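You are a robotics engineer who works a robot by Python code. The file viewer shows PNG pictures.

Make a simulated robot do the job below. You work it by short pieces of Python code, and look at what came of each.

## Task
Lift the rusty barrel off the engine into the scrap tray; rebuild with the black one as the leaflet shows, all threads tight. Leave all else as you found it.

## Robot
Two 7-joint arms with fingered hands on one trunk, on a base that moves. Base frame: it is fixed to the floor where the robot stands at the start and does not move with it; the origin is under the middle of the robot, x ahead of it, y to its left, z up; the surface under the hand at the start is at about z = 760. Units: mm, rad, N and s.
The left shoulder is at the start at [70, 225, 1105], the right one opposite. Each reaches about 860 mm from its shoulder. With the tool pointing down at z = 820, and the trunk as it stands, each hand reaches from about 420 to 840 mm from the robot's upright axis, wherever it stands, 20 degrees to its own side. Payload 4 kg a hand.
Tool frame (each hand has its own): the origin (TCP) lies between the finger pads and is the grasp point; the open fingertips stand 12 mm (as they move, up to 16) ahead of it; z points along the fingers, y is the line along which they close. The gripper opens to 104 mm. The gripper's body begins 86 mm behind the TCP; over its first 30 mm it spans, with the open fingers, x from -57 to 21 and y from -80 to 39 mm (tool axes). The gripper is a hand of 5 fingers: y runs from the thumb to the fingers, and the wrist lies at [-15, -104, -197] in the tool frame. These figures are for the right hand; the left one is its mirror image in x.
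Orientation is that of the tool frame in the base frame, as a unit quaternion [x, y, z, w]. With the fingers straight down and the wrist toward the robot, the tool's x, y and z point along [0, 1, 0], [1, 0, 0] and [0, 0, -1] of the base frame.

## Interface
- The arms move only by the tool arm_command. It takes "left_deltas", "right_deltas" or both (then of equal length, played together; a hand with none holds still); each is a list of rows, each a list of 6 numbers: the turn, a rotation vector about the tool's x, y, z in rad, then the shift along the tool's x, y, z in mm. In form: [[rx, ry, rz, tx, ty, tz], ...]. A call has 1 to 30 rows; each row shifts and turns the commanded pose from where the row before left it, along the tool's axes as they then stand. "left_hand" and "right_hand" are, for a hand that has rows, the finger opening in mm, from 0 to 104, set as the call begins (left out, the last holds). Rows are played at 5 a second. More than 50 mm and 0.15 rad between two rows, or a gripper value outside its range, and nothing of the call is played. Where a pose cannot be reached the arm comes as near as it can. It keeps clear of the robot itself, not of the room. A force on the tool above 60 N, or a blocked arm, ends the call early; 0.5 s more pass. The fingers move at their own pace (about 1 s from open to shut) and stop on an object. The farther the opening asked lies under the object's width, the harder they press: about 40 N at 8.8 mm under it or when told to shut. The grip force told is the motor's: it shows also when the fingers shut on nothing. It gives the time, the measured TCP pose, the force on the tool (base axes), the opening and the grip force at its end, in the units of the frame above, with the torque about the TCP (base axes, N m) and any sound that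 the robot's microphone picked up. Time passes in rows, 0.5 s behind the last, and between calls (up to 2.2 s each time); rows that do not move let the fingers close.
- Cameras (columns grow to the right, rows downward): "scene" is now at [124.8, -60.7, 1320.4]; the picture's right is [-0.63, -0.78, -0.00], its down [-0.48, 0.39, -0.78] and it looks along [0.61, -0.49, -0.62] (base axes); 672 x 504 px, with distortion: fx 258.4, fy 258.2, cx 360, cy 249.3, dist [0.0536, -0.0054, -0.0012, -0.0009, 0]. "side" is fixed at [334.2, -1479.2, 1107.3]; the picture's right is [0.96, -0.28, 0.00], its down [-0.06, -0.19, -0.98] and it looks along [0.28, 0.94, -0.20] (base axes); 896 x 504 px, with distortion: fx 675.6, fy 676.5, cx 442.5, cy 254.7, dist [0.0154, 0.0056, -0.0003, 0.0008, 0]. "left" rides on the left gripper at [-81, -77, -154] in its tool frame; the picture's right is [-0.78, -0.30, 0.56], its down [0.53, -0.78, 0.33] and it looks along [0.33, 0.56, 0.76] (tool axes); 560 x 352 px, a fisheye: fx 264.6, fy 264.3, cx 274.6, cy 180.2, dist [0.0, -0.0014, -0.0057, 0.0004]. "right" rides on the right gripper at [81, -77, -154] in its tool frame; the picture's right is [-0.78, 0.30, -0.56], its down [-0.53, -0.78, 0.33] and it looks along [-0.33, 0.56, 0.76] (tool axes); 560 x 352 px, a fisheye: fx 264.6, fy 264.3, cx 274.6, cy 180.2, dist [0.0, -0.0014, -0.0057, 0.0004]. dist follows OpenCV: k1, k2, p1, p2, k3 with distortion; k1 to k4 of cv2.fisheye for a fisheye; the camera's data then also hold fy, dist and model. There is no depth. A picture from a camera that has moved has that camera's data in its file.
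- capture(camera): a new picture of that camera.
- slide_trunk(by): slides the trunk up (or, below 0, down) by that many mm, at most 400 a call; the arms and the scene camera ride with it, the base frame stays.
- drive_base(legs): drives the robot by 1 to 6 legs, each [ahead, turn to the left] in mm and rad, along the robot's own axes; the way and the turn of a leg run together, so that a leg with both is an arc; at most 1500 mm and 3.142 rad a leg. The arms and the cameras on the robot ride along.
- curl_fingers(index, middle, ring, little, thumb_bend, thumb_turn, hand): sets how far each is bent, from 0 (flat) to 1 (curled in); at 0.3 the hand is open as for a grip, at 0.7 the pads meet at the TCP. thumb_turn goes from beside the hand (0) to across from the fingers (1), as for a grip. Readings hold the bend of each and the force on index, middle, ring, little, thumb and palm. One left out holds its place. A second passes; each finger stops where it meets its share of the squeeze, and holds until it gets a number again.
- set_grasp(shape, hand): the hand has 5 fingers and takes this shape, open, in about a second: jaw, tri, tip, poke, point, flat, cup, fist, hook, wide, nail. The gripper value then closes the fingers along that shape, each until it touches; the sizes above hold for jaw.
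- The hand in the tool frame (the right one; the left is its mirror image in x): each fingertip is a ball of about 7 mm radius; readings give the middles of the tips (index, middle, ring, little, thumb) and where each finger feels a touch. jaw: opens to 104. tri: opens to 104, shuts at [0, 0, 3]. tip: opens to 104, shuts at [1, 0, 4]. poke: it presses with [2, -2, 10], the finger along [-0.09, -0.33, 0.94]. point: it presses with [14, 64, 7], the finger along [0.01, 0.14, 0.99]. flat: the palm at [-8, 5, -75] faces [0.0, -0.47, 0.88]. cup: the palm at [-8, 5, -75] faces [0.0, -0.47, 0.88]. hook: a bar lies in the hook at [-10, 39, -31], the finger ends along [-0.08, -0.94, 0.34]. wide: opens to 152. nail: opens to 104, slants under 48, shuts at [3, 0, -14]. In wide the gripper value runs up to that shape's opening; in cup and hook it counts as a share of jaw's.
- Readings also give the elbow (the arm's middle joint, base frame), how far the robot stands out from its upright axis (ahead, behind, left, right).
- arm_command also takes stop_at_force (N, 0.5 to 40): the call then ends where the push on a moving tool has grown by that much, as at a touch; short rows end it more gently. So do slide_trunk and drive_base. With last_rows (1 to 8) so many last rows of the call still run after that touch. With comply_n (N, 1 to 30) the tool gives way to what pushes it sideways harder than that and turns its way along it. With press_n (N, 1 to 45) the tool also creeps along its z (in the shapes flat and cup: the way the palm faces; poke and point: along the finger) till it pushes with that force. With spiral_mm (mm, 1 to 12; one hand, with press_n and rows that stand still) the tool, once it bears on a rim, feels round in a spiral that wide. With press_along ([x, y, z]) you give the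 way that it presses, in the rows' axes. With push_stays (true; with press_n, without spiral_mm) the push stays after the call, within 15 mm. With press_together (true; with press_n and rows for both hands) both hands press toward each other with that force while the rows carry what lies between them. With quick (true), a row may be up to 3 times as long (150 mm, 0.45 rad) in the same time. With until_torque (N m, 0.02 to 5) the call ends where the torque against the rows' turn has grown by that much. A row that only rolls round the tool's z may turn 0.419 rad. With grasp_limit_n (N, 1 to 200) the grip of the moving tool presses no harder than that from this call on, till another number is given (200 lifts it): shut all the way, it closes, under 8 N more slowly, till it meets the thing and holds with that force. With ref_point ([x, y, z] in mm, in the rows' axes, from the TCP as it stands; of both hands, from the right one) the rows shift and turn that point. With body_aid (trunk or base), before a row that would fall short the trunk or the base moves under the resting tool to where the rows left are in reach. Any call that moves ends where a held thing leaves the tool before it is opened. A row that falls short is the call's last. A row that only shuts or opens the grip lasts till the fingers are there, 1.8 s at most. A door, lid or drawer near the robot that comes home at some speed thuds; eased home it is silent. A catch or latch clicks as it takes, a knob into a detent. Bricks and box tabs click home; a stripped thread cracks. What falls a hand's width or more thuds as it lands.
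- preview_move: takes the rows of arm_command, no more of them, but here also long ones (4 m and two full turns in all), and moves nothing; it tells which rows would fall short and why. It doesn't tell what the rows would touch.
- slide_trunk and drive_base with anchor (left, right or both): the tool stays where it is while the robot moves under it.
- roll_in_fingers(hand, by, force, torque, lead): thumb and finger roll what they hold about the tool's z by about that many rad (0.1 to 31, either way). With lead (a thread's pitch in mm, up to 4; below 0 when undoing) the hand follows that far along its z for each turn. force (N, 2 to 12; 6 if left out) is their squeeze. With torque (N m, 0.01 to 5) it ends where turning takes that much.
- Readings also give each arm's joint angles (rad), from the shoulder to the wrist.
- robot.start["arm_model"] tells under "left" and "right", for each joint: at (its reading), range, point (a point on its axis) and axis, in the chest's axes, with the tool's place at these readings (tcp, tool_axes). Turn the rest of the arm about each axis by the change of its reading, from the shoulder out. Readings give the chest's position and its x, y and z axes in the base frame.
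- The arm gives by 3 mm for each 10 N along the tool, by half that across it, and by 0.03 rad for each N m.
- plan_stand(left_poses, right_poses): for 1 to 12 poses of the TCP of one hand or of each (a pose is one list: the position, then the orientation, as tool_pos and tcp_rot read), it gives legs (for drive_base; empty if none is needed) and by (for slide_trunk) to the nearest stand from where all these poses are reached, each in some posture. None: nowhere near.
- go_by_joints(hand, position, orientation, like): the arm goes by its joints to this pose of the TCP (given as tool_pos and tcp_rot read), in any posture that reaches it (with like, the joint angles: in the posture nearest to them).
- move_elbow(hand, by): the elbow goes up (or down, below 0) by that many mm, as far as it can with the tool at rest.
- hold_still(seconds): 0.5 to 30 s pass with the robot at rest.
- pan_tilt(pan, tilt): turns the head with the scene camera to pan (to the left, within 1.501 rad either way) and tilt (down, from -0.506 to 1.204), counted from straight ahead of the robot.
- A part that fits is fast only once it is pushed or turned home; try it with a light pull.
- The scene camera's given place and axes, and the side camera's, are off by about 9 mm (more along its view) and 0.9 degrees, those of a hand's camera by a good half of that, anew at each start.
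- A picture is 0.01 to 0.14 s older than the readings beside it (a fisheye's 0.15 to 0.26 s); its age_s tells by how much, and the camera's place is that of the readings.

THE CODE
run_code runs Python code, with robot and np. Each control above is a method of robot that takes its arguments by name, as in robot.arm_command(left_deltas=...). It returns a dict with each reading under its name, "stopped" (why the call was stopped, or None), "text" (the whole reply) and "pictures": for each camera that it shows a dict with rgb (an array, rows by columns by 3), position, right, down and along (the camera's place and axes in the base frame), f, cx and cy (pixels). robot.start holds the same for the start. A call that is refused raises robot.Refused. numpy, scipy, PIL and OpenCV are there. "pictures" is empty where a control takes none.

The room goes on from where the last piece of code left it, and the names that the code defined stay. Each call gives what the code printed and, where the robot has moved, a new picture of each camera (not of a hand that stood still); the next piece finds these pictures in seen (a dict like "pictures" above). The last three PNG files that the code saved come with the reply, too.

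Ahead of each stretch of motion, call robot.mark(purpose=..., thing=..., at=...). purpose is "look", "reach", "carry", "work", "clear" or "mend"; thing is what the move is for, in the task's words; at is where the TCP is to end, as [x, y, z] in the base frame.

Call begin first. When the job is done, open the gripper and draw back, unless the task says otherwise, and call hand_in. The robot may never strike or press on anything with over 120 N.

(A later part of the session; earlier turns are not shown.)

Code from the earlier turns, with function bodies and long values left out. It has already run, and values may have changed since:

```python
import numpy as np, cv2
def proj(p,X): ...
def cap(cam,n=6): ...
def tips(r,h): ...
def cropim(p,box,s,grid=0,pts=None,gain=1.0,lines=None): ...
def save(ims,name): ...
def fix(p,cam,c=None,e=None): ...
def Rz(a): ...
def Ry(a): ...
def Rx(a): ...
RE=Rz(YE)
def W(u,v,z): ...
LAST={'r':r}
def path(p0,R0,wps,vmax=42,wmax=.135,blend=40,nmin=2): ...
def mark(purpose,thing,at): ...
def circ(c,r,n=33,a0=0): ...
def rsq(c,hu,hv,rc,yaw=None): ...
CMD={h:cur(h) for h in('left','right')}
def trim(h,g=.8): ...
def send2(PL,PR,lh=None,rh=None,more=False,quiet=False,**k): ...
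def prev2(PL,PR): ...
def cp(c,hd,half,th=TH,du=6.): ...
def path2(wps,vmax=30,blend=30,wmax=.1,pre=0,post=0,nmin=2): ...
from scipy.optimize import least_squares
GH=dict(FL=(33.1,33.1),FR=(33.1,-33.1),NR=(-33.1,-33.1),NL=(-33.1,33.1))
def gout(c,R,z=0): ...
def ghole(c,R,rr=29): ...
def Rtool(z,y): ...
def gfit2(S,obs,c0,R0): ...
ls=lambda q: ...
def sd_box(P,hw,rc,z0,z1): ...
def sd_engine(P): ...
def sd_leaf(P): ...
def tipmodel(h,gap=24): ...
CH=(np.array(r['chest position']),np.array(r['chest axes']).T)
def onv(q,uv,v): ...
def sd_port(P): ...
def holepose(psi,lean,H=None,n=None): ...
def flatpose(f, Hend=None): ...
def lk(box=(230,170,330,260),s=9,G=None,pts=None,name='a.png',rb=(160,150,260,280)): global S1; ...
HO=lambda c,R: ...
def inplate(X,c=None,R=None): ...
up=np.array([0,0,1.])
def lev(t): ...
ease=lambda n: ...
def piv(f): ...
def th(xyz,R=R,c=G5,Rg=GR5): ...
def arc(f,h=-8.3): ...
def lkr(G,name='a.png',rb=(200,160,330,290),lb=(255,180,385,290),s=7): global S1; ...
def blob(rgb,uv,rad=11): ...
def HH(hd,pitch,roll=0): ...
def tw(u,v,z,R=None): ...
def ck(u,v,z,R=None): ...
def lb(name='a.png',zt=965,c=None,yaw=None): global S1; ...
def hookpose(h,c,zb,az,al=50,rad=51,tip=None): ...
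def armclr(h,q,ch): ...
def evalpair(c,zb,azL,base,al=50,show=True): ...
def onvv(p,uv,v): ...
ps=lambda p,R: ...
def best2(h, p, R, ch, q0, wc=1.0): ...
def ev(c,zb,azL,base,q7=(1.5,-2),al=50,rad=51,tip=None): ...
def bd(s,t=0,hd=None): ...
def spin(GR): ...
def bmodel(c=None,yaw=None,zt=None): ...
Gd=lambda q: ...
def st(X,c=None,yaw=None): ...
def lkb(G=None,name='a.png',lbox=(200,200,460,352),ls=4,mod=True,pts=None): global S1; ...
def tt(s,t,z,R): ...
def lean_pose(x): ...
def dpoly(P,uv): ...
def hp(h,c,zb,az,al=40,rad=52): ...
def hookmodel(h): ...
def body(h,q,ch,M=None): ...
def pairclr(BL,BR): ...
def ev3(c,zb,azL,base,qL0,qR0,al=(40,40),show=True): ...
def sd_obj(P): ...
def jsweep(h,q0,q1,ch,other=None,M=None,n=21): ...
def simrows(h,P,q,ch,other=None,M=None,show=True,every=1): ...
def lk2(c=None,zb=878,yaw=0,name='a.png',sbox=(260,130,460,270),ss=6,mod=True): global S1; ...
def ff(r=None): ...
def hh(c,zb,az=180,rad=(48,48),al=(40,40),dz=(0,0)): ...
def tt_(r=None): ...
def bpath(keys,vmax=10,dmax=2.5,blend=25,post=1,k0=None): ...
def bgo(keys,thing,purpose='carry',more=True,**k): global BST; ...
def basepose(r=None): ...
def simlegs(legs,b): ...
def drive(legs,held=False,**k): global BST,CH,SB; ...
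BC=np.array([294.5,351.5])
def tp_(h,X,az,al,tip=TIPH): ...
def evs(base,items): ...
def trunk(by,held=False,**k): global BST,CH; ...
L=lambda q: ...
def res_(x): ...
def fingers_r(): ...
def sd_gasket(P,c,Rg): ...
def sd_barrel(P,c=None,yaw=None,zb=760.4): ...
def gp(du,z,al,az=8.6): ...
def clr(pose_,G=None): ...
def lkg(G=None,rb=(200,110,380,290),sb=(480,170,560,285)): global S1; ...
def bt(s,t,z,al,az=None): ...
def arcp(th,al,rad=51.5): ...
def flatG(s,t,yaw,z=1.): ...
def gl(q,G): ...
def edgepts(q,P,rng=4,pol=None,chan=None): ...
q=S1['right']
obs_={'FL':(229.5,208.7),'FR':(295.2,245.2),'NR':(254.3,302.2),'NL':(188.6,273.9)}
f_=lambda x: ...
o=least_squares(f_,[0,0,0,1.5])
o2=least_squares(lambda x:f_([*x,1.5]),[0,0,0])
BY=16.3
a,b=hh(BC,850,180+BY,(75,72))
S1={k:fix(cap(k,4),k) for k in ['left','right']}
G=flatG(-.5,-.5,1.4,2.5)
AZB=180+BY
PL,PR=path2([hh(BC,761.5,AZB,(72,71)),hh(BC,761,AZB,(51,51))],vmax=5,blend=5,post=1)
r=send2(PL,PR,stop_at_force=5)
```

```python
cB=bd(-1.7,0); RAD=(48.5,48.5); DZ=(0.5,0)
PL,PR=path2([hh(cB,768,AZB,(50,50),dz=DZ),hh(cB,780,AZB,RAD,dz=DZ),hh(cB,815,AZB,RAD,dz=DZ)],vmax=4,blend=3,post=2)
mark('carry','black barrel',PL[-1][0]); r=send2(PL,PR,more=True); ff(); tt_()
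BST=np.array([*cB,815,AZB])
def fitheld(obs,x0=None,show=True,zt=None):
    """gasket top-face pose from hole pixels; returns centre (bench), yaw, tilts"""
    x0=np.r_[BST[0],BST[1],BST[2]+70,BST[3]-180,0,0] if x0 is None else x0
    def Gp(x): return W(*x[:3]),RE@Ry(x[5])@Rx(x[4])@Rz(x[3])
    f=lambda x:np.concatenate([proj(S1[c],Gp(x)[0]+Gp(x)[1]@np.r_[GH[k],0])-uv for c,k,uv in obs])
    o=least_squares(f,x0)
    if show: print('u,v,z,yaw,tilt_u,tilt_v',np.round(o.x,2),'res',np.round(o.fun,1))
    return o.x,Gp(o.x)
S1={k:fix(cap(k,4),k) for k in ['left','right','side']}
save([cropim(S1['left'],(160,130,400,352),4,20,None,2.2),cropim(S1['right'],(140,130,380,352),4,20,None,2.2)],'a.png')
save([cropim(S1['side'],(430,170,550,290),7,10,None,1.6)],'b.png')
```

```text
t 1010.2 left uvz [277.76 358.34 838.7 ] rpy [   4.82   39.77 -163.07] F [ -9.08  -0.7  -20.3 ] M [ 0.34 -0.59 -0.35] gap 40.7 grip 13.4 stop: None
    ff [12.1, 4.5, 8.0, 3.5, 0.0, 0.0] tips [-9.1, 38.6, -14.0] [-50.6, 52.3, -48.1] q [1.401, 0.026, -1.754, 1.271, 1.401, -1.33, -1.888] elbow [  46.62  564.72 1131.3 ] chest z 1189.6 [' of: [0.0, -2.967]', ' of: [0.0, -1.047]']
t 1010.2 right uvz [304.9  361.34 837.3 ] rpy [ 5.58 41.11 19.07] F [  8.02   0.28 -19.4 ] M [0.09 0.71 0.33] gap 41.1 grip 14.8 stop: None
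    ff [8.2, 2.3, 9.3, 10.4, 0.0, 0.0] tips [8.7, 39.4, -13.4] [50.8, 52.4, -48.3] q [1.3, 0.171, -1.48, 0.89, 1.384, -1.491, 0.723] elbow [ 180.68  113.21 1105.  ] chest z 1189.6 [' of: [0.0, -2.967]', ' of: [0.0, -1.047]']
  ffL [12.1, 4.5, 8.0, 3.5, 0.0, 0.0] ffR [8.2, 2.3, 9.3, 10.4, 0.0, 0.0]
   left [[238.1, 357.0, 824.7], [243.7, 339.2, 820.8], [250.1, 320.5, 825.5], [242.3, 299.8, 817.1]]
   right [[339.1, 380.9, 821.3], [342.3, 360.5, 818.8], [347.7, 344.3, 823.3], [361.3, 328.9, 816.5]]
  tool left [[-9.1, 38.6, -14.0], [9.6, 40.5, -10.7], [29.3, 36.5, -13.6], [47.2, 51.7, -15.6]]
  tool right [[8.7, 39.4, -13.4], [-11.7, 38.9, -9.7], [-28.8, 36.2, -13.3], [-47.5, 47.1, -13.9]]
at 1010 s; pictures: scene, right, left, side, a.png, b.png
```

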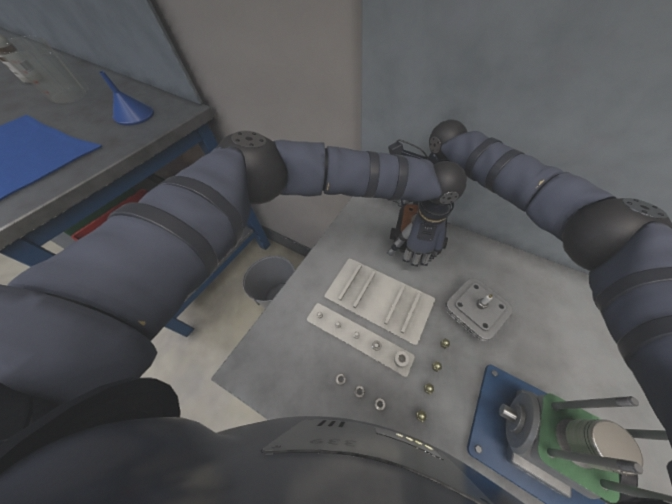

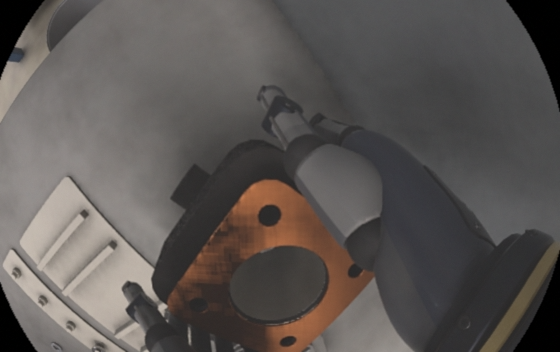

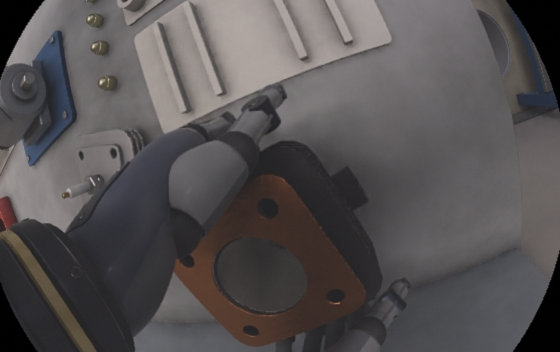

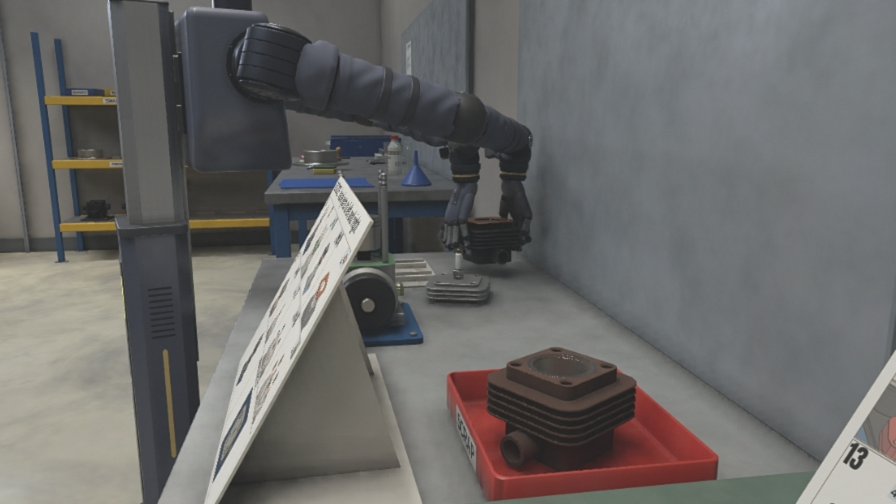

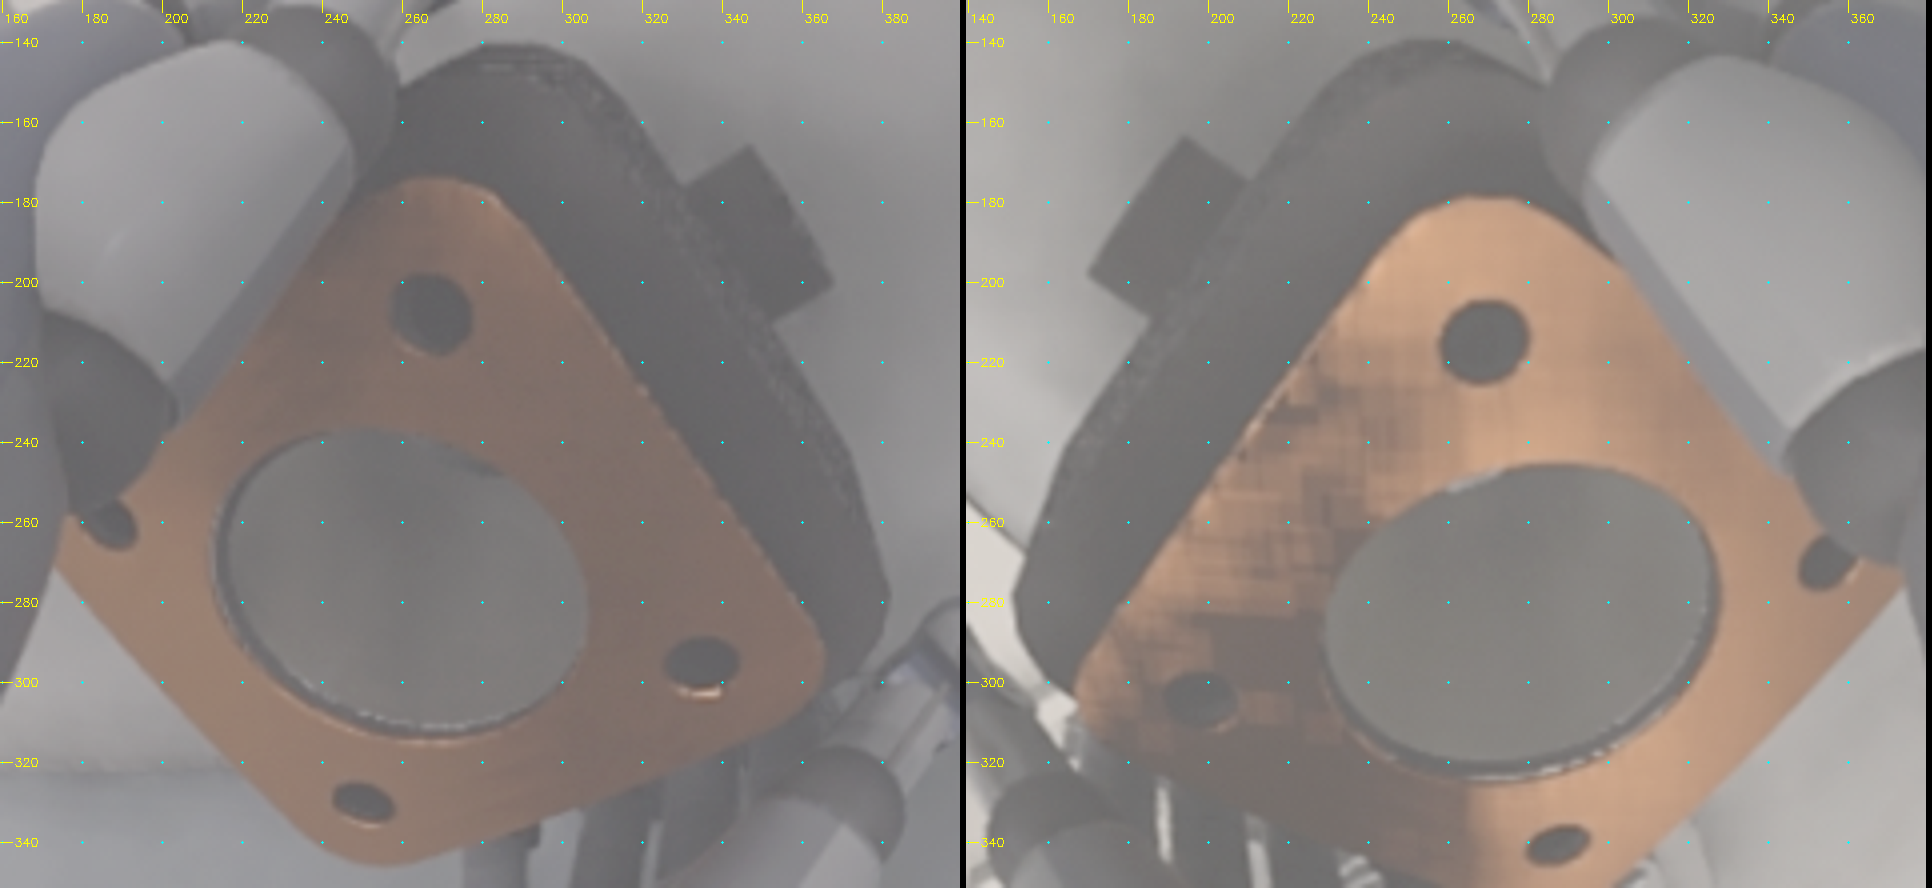

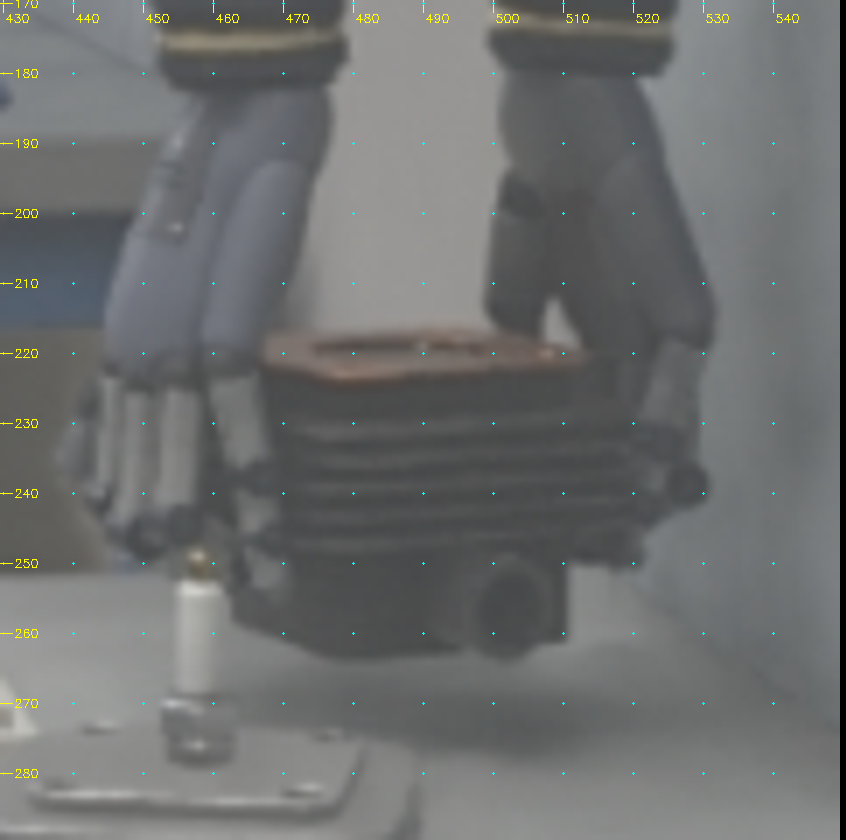

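```python
OBH=[('left','NL',(267.3,207.5)),('left','FL',(335,295)),('left','FR',(250.3,330)),('left','NR',(186.5,260.5)),('right','FL',(269,215)),('right','NL',(198.3,304)),('right','NR',(287.5,340.8)),('right','FR',(355,269.7))]
x,Gh=fitheld(OBH)
RAD=(49.3,49.3)
keys=[(270,345,900,196),(190,310,925,197.4)]
PL,PR=bpath(keys,vmax=12,blend=60); prev2(PL,PR)
r=LAST['r']; QR=simrows('right',PR,r['right_joint angles'],CH); QL=simrows('left',PL,r['left_joint angles'],CH,[body('right',q,CH) for q in QR])
for legs in ([[0,np.radians(33)],[-222,0],[0,np.radians(-51.1)]],[[-110,np.radians(54)],[-125,np.radians(-25)],[0,np.radians(-47)]]): print(simlegs(legs,SB))
```

```text
u,v,z,yaw,tilt_u,tilt_v [294.59 351.1  880.23  15.6   -2.77   0.24] res [-0.2  1.1 -0.3 -0.1  0.4  0.8 -0.1  0.6 -0.5  0.4  0.5 -0.7 -0.9 -0.2 -1.4  0.4]
19 every row is in reach
left fingertips at the last pose, as now bent (base frame): [[688.0, -94.0, 946.0], [693.0, -112.0, 942.0], [697.0, -131.0, 947.0], [687.0, -151.0, 939.0], [649.0, -59.0, 963.0]]
right fingertips at the last pose, as now bent (base frame): [[792.0, -75.0, 945.0], [794.0, -95.0, 942.0], [797.0, -113.0, 946.0], [810.0, -129.0, 940.0], [815.0, -27.0, 963.0]]
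right {'bench': (34, 0), 'black': (-8, 0), 'head': (159, 17), 'wall': (36, 0), 'engine': (73, 0), 'leaf': (178, 16)} err 0.0 margin 0.31 [ 1.42  0.45 -1.4   1.61  1.48 -1.7   1.15]
left {'bench': (34, 0), 'black': (-8, 0), 'head': (78, 0), 'wall': (155, 0), 'engine': (199, 17), 'leaf': (412, 17), 'other': (2, 0)} err 0.0 margin 0.43 [ 1.59  0.08 -1.63  1.73  1.53 -1.52 -1.49]
[(-267, 245, 50.4), (-408, 74, 50.4), (-408, 74, -0.7)]
[(-343, 170, 71.4), (-407, 64, 46.4), (-407, 64, -0.6)]
at 1010 s; pictures: scene, side
```

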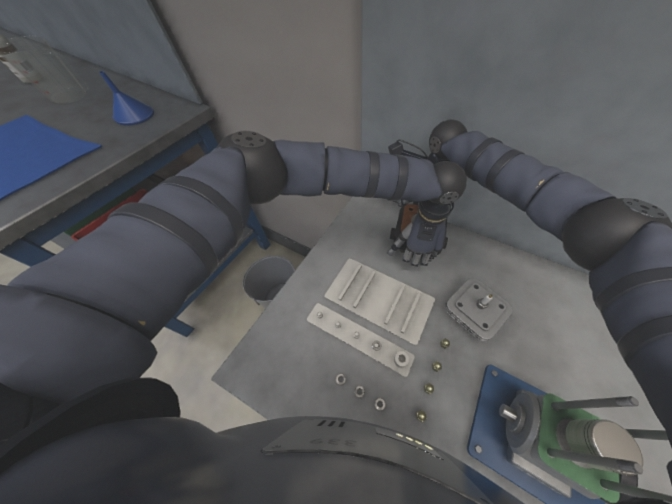

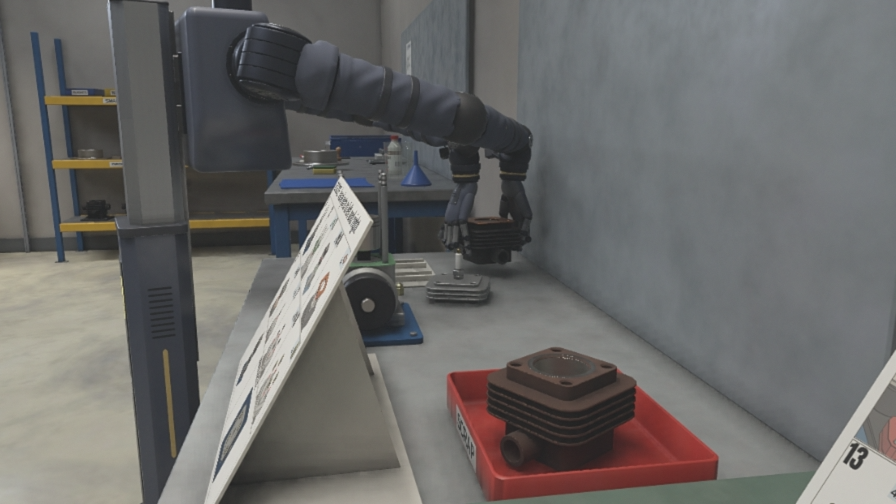

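```python
keys=[(265,343,905,196.5),(145,298,950,198.1)]
r=bgo(keys,'black barrel',vmax=12,blend=60); tt_()
assert not r['stopped']
mark('carry','black barrel',CMD['left'][0]+136*up)
r=trunk(136.,held=True,stop_at_force=25); ff()
S1={k:fix(cap(k,2),k) for k in ['left','right']}
save([cropim(S1['left'],(160,130,400,352),4,20,[o_[2] for o_ in OBH[:4]],2.2),cropim(S1['right'],(140,130,380,352),4,20,[o_[2] for o_ in OBH[4:]],2.2)],'a.png')
legs=[[-70.,float(np.radians(38.3))],[-154.5,0.],[0.,float(np.radians(-56.4))]]; print(simlegs(legs,SB))
```

```text
t 1015.5 left uvz [131.57 304.67 977.5 ] rpy [   5.     40.24 -161.23] F [ -6.44  -0.91 -19.6 ] M [ 0.39 -0.57 -0.1 ] gap 40.7 grip 12.4 stop: None
    ff [10.4, 5.6, 9.7, 0.0, 0.1, 0.0] tips [-9.1, 38.6, -14.0] [-50.6, 52.3, -48.1] q [1.627, 0.072, -1.6, 1.881, 1.555, -1.552, -1.33] elbow [  44.28  581.37 1206.2 ] chest z 1190.8 ['f: [1.571, -3.491]', 'f: [1.745, -2.618]']
t 1015.5 right uvz [157.69 312.29 978.6 ] rpy [ 6.09 41.26 20.76] F [  5.62   0.12 -20.4 ] M [0.   0.61 0.11] gap 40.9 grip 13.6 stop: None
    ff [9.7, 5.0, 9.8, 1.9, 0.0, 0.0] tips [8.7, 39.4, -13.4] [50.8, 52.4, -48.3] q [1.429, 0.496, -1.374, 1.792, 1.552, -1.744, 1.272] elbow [ 190.84    7.48 1151.9 ] chest z 1190.8 ['f: [1.571, -3.491]', 'f: [1.745, -2.618]']
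  ffL [10.4, 5.6, 9.7, 0.0, 0.1, 0.0] ffR [9.7, 5.0, 9.8, 1.9, 0.0, 0.0]
   left [[92.1, 302.2, 963.1], [98.3, 284.5, 959.3], [105.2, 266.0, 964.0], [96.7, 244.6, 955.6]]
   right [[191.3, 332.7, 962.5], [195.5, 312.7, 960.5], [202.0, 296.4, 962.7], [219.0, 282.6, 956.1]]
  tool left [[-9.1, 38.6, -14.0], [9.6, 40.5, -10.7], [29.3, 36.5, -13.6], [47.3, 52.8, -16.6]]
  tool right [[8.7, 39.4, -13.4], [-11.6, 38.9, -10.5], [-29.1, 38.1, -12.9], [-47.6, 51.3, -15.9]]
t 1024.8 left uvz [ 131.56  303.87 1112.2 ] rpy [   5.     40.24 -161.23] F [ -5.25  -0.78 -20.1 ] M [ 0.37 -0.56 -0.08] gap 40.5 grip 13.2 stop: None
    ff [9.6, 4.6, 9.9, 1.7, 0.0, 0.0] tips [-9.1, 38.6, -14.0] [-50.6, 52.3, -48.1] q [1.628, 0.07, -1.599, 1.881, 1.557, -1.553, -1.33] elbow [  47.47  582.52 1344.2 ] chest z 1324.4 []
t 1024.8 right uvz [ 158.31  310.34 1115.5 ] rpy [ 6.12 41.22 20.84] F [  4.42   1.9  -20.6 ] M [-0.01  0.65  0.09] gap 40.9 grip 12.9 stop: None
    ff [10.4, 5.5, 10.1, 0.1, 0.0, 0.0] tips [8.5, 40.0, -14.2] [50.8, 52.4, -48.3] q [1.428, 0.494, -1.367, 1.791, 1.552, -1.747, 1.271] elbow [ 190.18    5.3  1286.2 ] chest z 1324.4 []
  ffL [9.6, 4.6, 9.9, 1.7, 0.0, 0.0] ffR [10.4, 5.5, 10.1, 0.1, 0.0, 0.0]
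   left [[92.1, 301.4, 1097.8], [98.3, 283.7, 1094.0], [105.3, 265.0, 1098.3], [96.9, 245.6, 1089.6]]
   right [[192.9, 330.9, 1099.6], [196.1, 310.8, 1097.4], [202.6, 294.5, 1099.6], [222.8, 280.8, 1092.0]]
[(-322, 204, 55.7), (-409, 76, 55.7), (-409, 76, -0.7)]
at 1025 s; pictures: scene, right, left, side, a.png
```

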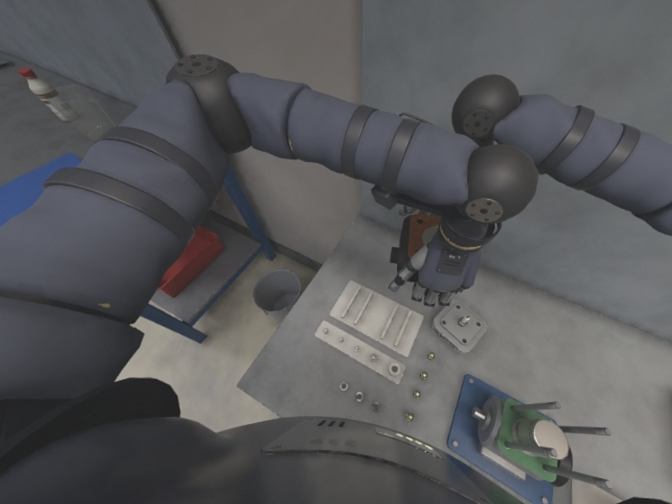

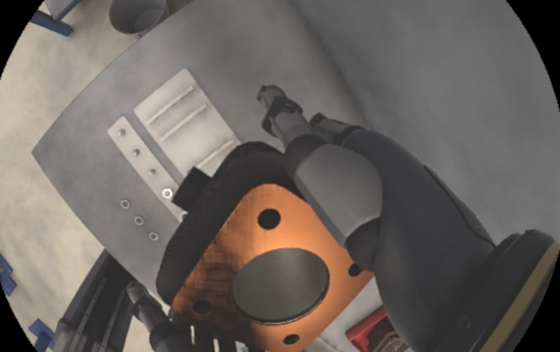

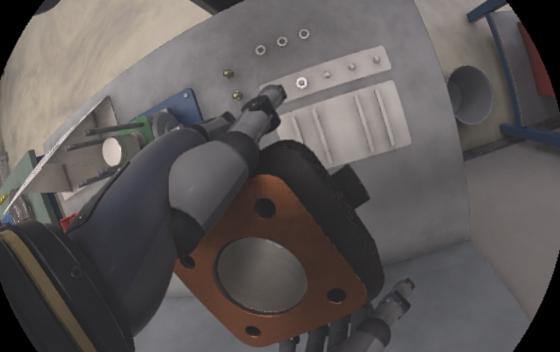

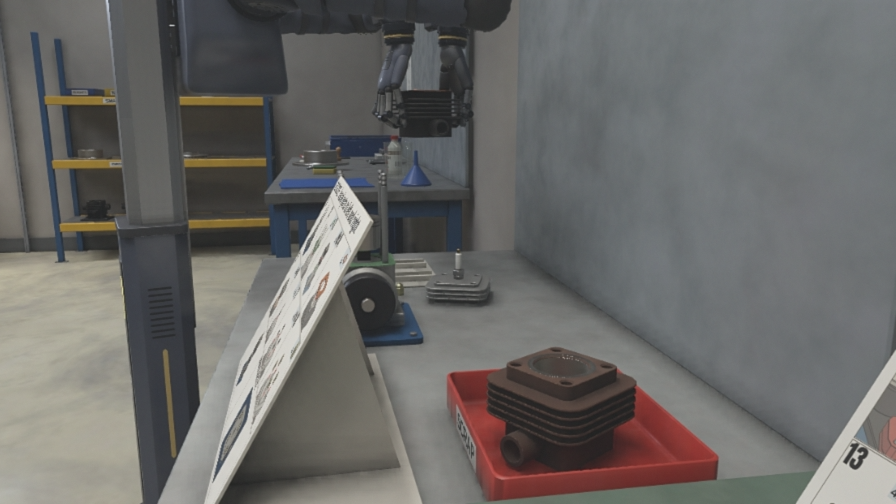

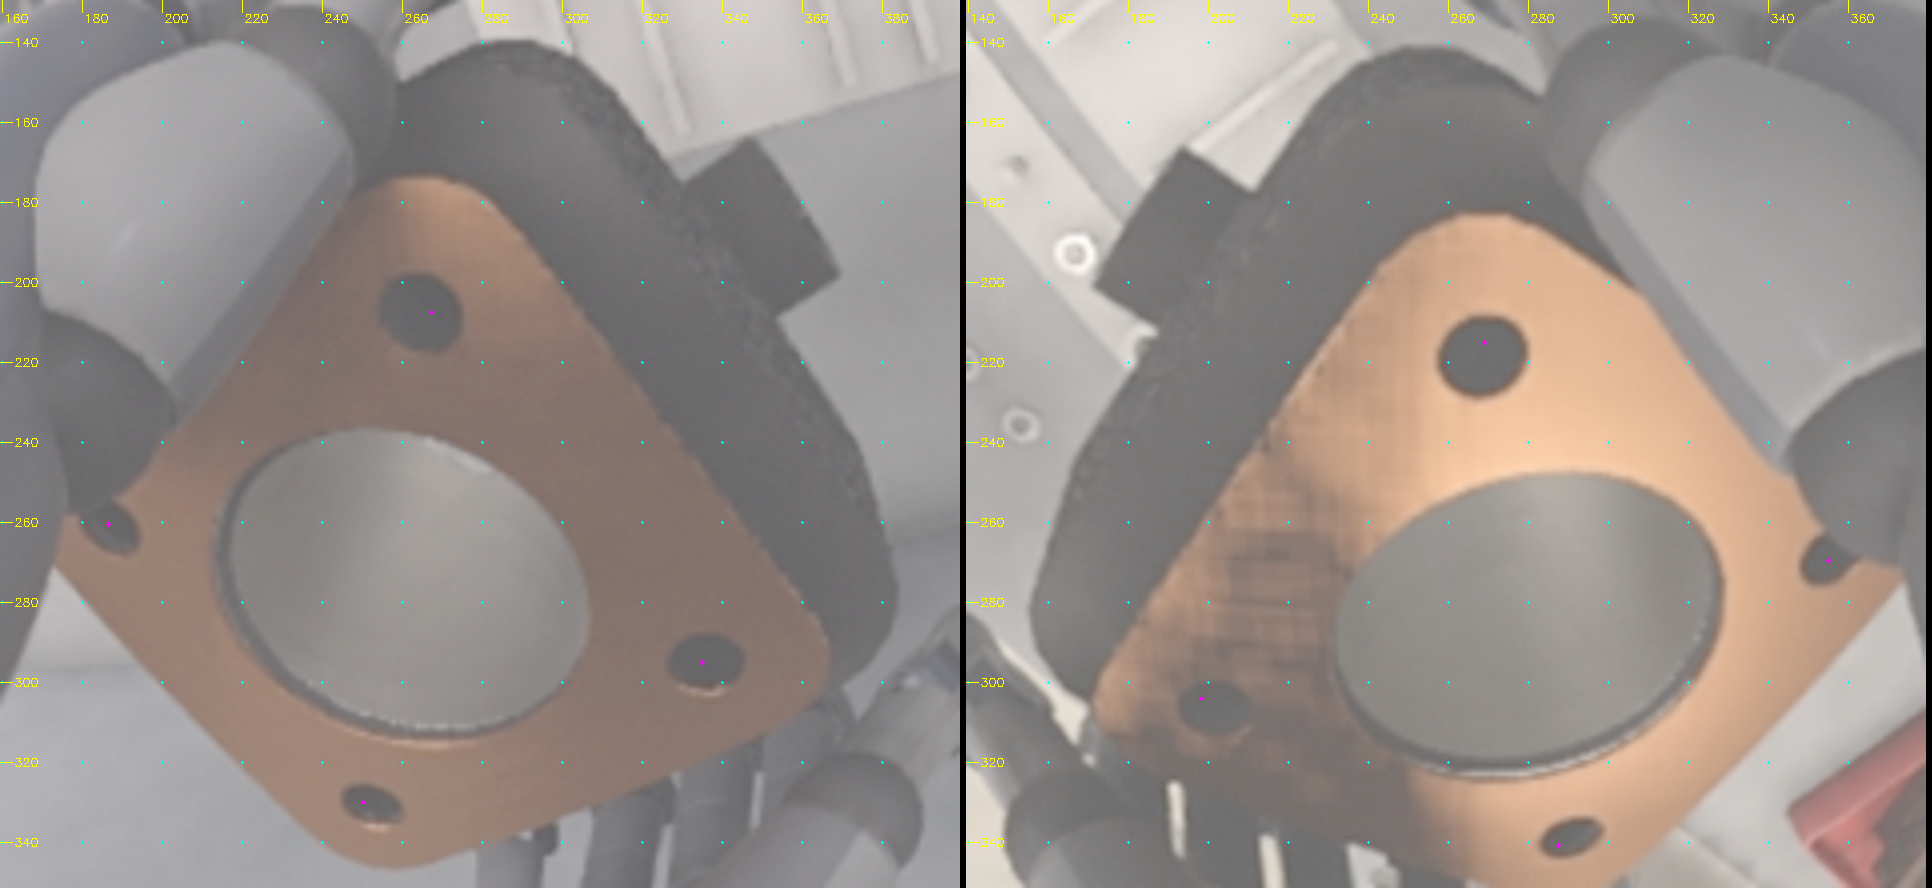

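```python
mark('carry','black barrel',W(-14,9,1112))
r=drive(legs,held=True,stop_at_force=25); ff(); print(BST)
S1={k:fix(cap(k,4),k) for k in ['left','right','side','scene']}
save([cropim(S1['left'],(160,130,400,352),4,20,[o_[2] for o_ in OBH[:4]],2.2),cropim(S1['right'],(140,130,380,352),4,20,[o_[2] for o_ in OBH[4:]],2.2)],'a.png')
```

```text
base [-412.6   74.8   -2.4] stop None
t 1046.1 left uvz [ -18.34   -1.52 1114.  ] rpy [  4.83  40.23 179.34] F [ -5.81  -0.24 -20.1 ] M [ 0.17 -0.68 -0.12] gap 40.5 grip 12.9 stop: None
    ff [11.1, 5.4, 9.9, 0.0, 0.0, 0.0] tips [-9.1, 38.6, -14.0] [-50.6, 52.3, -48.1] q [1.628, 0.072, -1.597, 1.881, 1.557, -1.553, -1.33] elbow [  -8.99  288.35 1343.1 ] chest z 1323.9 []
t 1046.1 right uvz [   9.15   -4.43 1115.1 ] rpy [ 5.82 41.02  1.37] F [  6.65  -0.07 -19.8 ] M [0.23 0.66 0.12] gap 41.0 grip 13.2 stop: None
    ff [10.1, 5.3, 9.5, 1.3, 0.0, 0.0] tips [7.7, 40.3, -14.1] [50.8, 52.4, -48.3] q [1.429, 0.494, -1.367, 1.794, 1.55, -1.751, 1.269] elbow [ -59.93 -299.09 1288.2 ] chest z 1323.9 []
  ffL [11.1, 5.4, 9.9, 0.0, 0.0, 0.0] ffR [10.1, 5.3, 9.5, 1.3, 0.0, 0.0]
   left [[-56.4, 9.2, 1099.7], [-55.9, -9.5, 1096.5], [-56.7, -29.8, 1098.6], [-71.9, -46.9, 1092.0]]
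   right [[48.8, 2.7, 1099.1], [45.1, -16.5, 1097.2], [45.8, -34.0, 1099.5], [54.8, -51.6, 1093.6]]
[  -7.02  -14.13 1086.    178.33]
at 1046 s; pictures: scene, right, left, side, a.png
```

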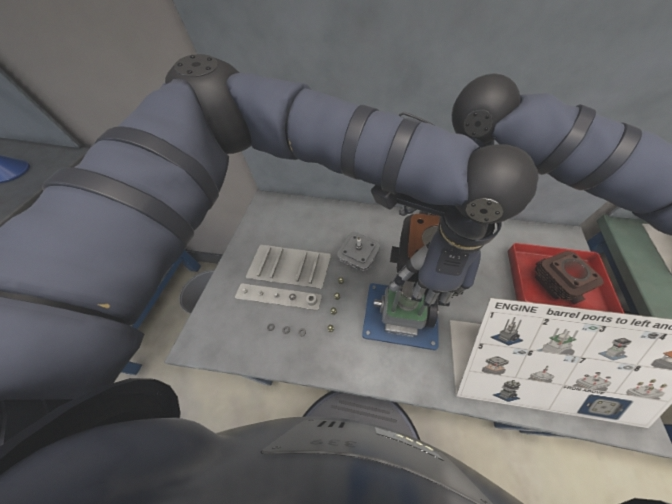

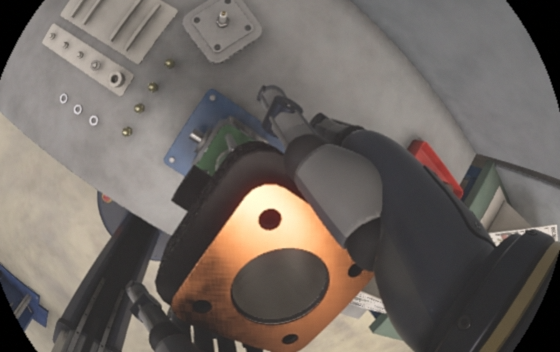

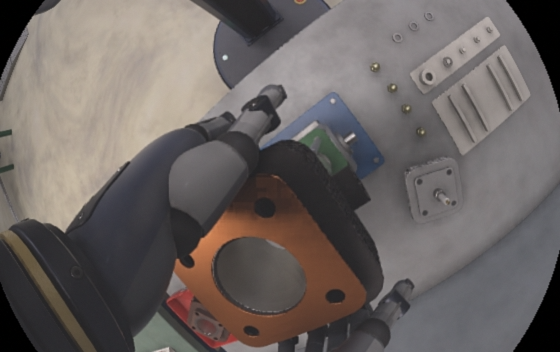

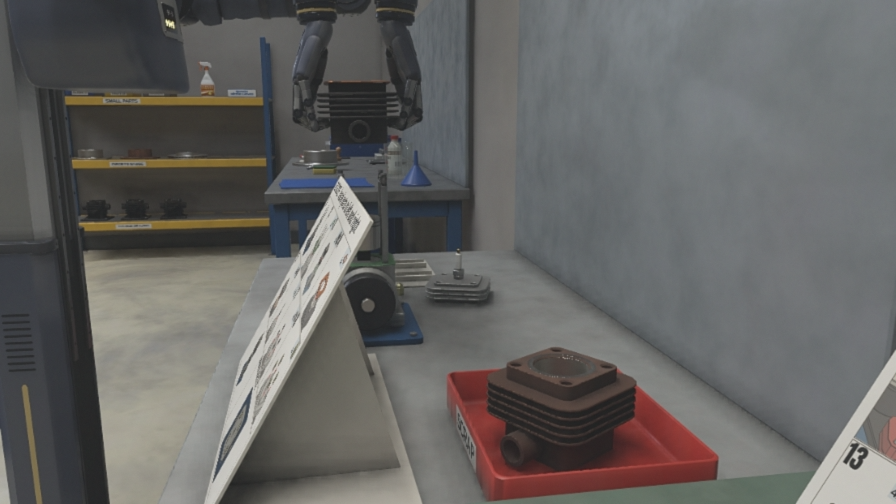

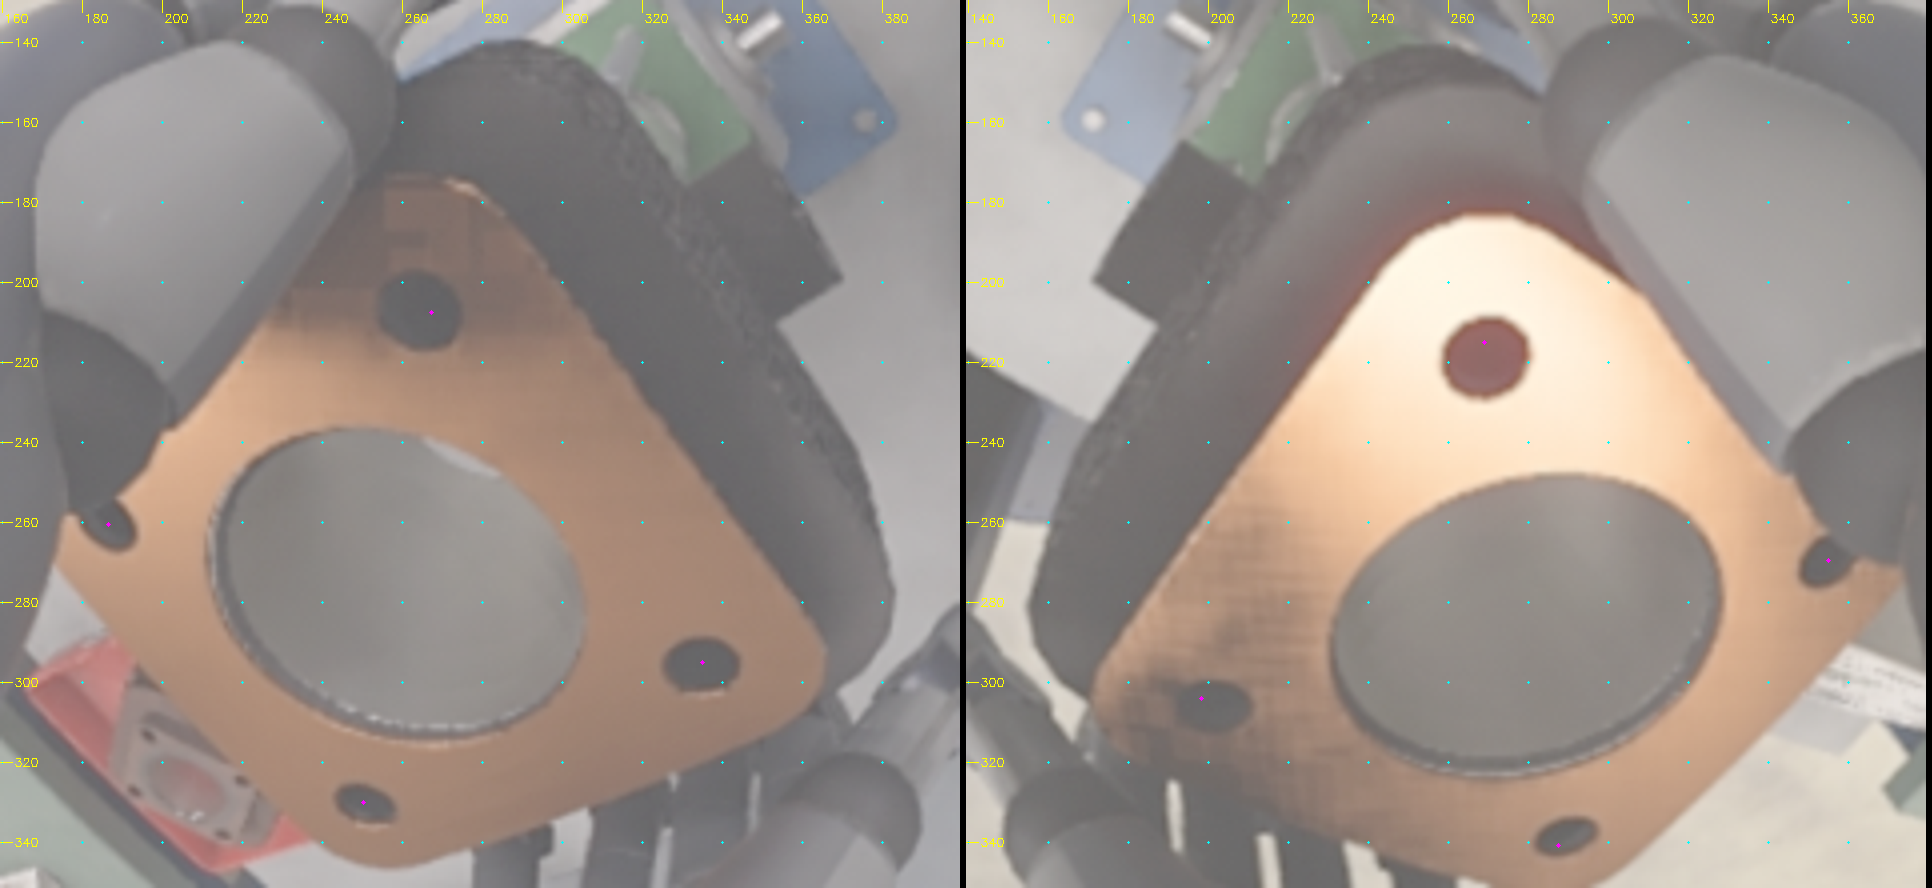

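```python
from scipy.spatial import ConvexHull
from scipy.ndimage import map_coordinates,gaussian_filter
def ringfit(q,P,rng=5):
    e=edgepts(q,P,rng,chan=lambda im:im[...,0]-.6*im[...,2]); return e
def gasketfit(x0,show=True,it=3):
    x=np.array(x0,float)
    def Gp(x): return W(*x[:3]),RE@Ry(x[5])@Rx(x[4])@Rz(x[3])
    for i in range(it):
        c,Rg=Gp(x); ob=[]
        for cam,k in (('left','NL'),('left','FL'),('left','FR'),('right','FL'),('right','NL'),('right','NR')):
            P=proj(S1[cam],c+circ(np.r_[GH[k],0],5.8,25)[:-1]@Rg.T); e=edgepts(S1[cam],P,5 if i==0 else 3,1,chan=lambda im:im[...,0]-.5*im[...,2]); ok=e[:,2]>0
            ob.append((cam,k,e[ok,:2]))
        def f(x):
            c,Rg=Gp(x); o=[]
            for cam,k,e in ob:
                P=proj(S1[cam],c+circ(np.r_[GH[k],0],x[6] if len(x)>6 else 5.8,25)@Rg.T); o+=[dpoly(P,p_) for p_ in e]
            return np.array(o)
        o=least_squares(f,np.r_[x[:6],5.8],loss='soft_l1',f_scale=.5); x=o.x[:6]
    if show: print('gasket u,v,z,yaw,tilt_u,tilt_v,r',np.round(o.x,2),'rms %.2f'%np.sqrt(np.mean(o.fun**2)))
    return x,Gp(x)
OB2=[('left','NL',(264.3,207)),('left','FL',(334.8,295.5)),('left','FR',(250.8,330.5)),('left','NR',(186.3,260.5)),('right','FL',(269.2,218.8)),('right','NL',(201.5,306)),('right','NR',(289.5,338.5)),('right','FR',(354.5,269.5))]
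x,Gh=fitheld(OB2); xg,Gh=gasketfit(x)
SIL={'left':[(383,279),(381.3,291),(320,164),(330,176.5),(353,209),(372,242),(288,139.5),(270,143.5),(305,146.5)],'right':[(252,140.5),(235,146),(270,145),(212,175),(188,210),(166,243),(155,282),(160,296)]}
def bsil(q,y,xg,hw=60):
    Rb=RE@Ry(xg[5])@Rx(xg[4])@Rz(y[2]); c=W(*xg[:3])+Rb@[y[0],y[1],0]
    P=np.vstack([proj(q,c+rsq(np.array([0,0,z]),hw,hw,20,0)@Rb.T) for z in (-16,-53.5)]); H_=P[ConvexHull(P).vertices]; return np.vstack([H_,H_[:1]])
def barrelfit(SIL,xg):
    o=least_squares(lambda y:np.array([dpoly(bsil(S1[c],y,xg,y[3]),np.array(p_)) for c in SIL for p_ in SIL[c]]),[0.3,0.3,xg[3],60.]); print('barrel offset,yaw,hw',np.round(o.x,2),np.round(o.fun,1)); return o.x
yb=barrelfit(SIL,xg)
save([cropim(S1[c],b_,4,20,None,2.2,gl(S1[c],Gh)+[bsil(S1[c],yb,xg,yb[3])]) for c,b_ in (('left',(160,130,400,352)),('right',(140,130,380,352)))],'a.png')
```

```text
u,v,z,yaw,tilt_u,tilt_v [  -6.14  -12.4  1156.48   -1.17   -0.79    0.14] res [ 0.6 -0.2  1.  -0.3  0.6  0.1 -0.7 -0.3  0.4  0.8  1.4 -0.  -0.1  0.2 -0.6  0.1]
gasket u,v,z,yaw,tilt_u,tilt_v,r [  -6.14  -12.5  1156.62   -1.29   -0.52    0.39    5.53] rms 0.63
barrel offset,yaw,hw [ 2.32  0.78 -2.26 60.76] [2.5 1.6 2.1 1.1 0.3 2.4 1.1 1.3 2.8 1.1 2.4 0.5 2.9 2.5 2.5 1.5 0.1]
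at 1046 s; pictures: a.png
```

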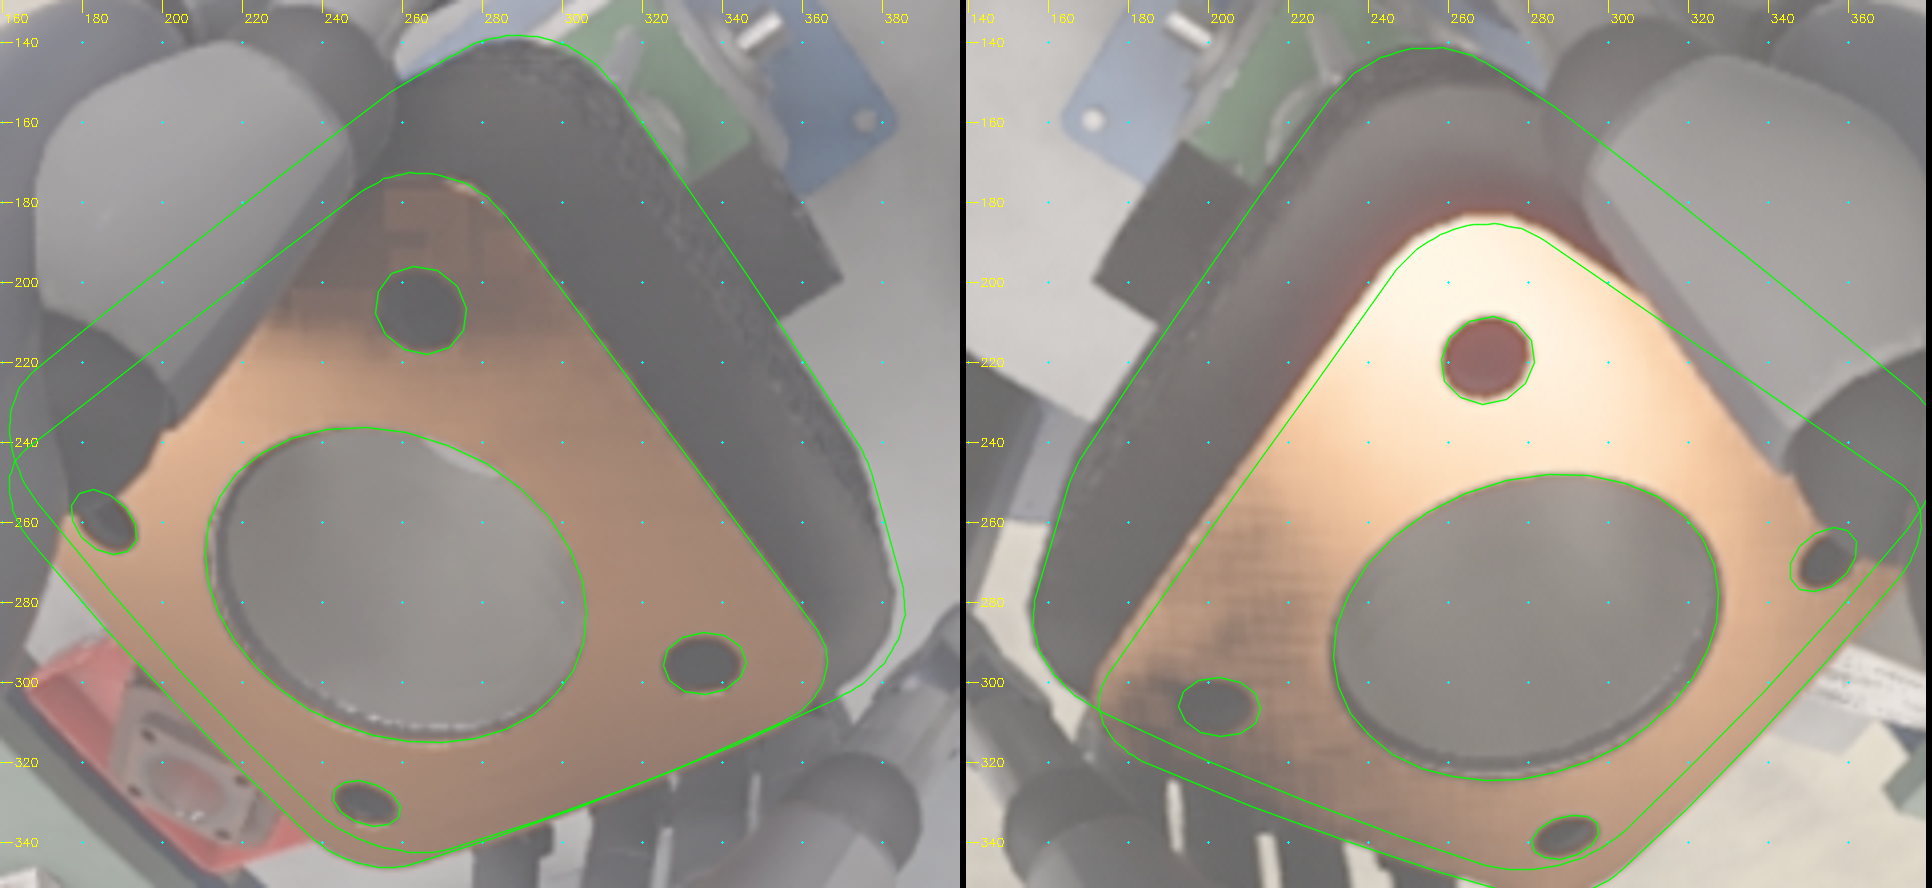

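```python
k1=BST+[4.6,11.1,-39,1.8]
r=bgo([BST+[4.6,11.1,-22,1.8],k1],'black barrel',vmax=6,blend=10,post=3)
def meas(xg0):
    global S1,xg,Gh
    S1={k:fix(cap(k,5),k) for k in ['left','right','side']}
    xg,Gh=gasketfit(xg0)
    save([cropim(S1[c],b_,4,20,None,2.2,gl(S1[c],Gh)+[bsil(S1[c],[0,0,xg[3]],xg,60.3)]) for c,b_ in (('left',(160,110,400,352)),('right',(140,110,380,352)))],'a.png')
meas(xg+[4.6,11.1,-39,1.8,0,0])
save([cropim(S1['side'],(315,100,415,200),11,10,None,1.9)],'b.png')
```

```text
t 1049.4 left uvz [ -14.84    9.63 1072.5 ] rpy [   4.69   40.37 -178.72] F [ -5.62  -0.12 -21.1 ] M [ 0.22 -0.67 -0.12] gap 40.7 grip 13.1 stop: None
    ff [10.5, 4.6, 9.7, 1.2, 0.0, 0.1] tips [-10.0, 39.8, -13.6] [-50.6, 52.3, -48.1] q [1.564, 0.098, -1.667, 1.894, 1.47, -1.508, -1.306] elbow [  -5.3   299.62 1318.9 ] chest z 1323.9 ['f: [1.571, -3.665]', 'of: [1.92, -2.443]']
t 1049.4 right uvz [  13.57    6.53 1074.6 ] rpy [ 5.95 41.13  3.07] F [  6.6   -0.58 -19.8 ] M [0.22 0.59 0.15] gap 41.0 grip 13.6 stop: None
    ff [10.2, 5.5, 10.1, 1.8, 0.1, 0.0] tips [7.9, 39.1, -13.9] [50.8, 52.4, -48.3] q [1.368, 0.459, -1.408, 1.752, 1.477, -1.693, 1.225] elbow [ -60.83 -290.03 1268.8 ] chest z 1323.9 ['f: [1.571, -3.665]', 'of: [1.92, -2.443]']
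  ffL [10.5, 4.6, 9.7, 1.2, 0.0, 0.1] ffR [10.2, 5.5, 10.1, 1.8, 0.1, 0.0]
   left [[-53.9, 19.9, 1057.0], [-52.6, 0.4, 1054.3], [-52.8, -19.2, 1059.3], [-64.6, -37.8, 1050.9]]
   right [[52.0, 15.0, 1059.2], [49.3, -4.0, 1056.8], [50.0, -21.9, 1059.9], [60.9, -38.7, 1053.0]]
gasket u,v,z,yaw,tilt_u,tilt_v,r [  -1.76   -2.19 1117.29    1.63   -1.35   -0.23    5.54] rms 0.89
at 1050 s; pictures: scene, right, left, side, a.png, b.png
```

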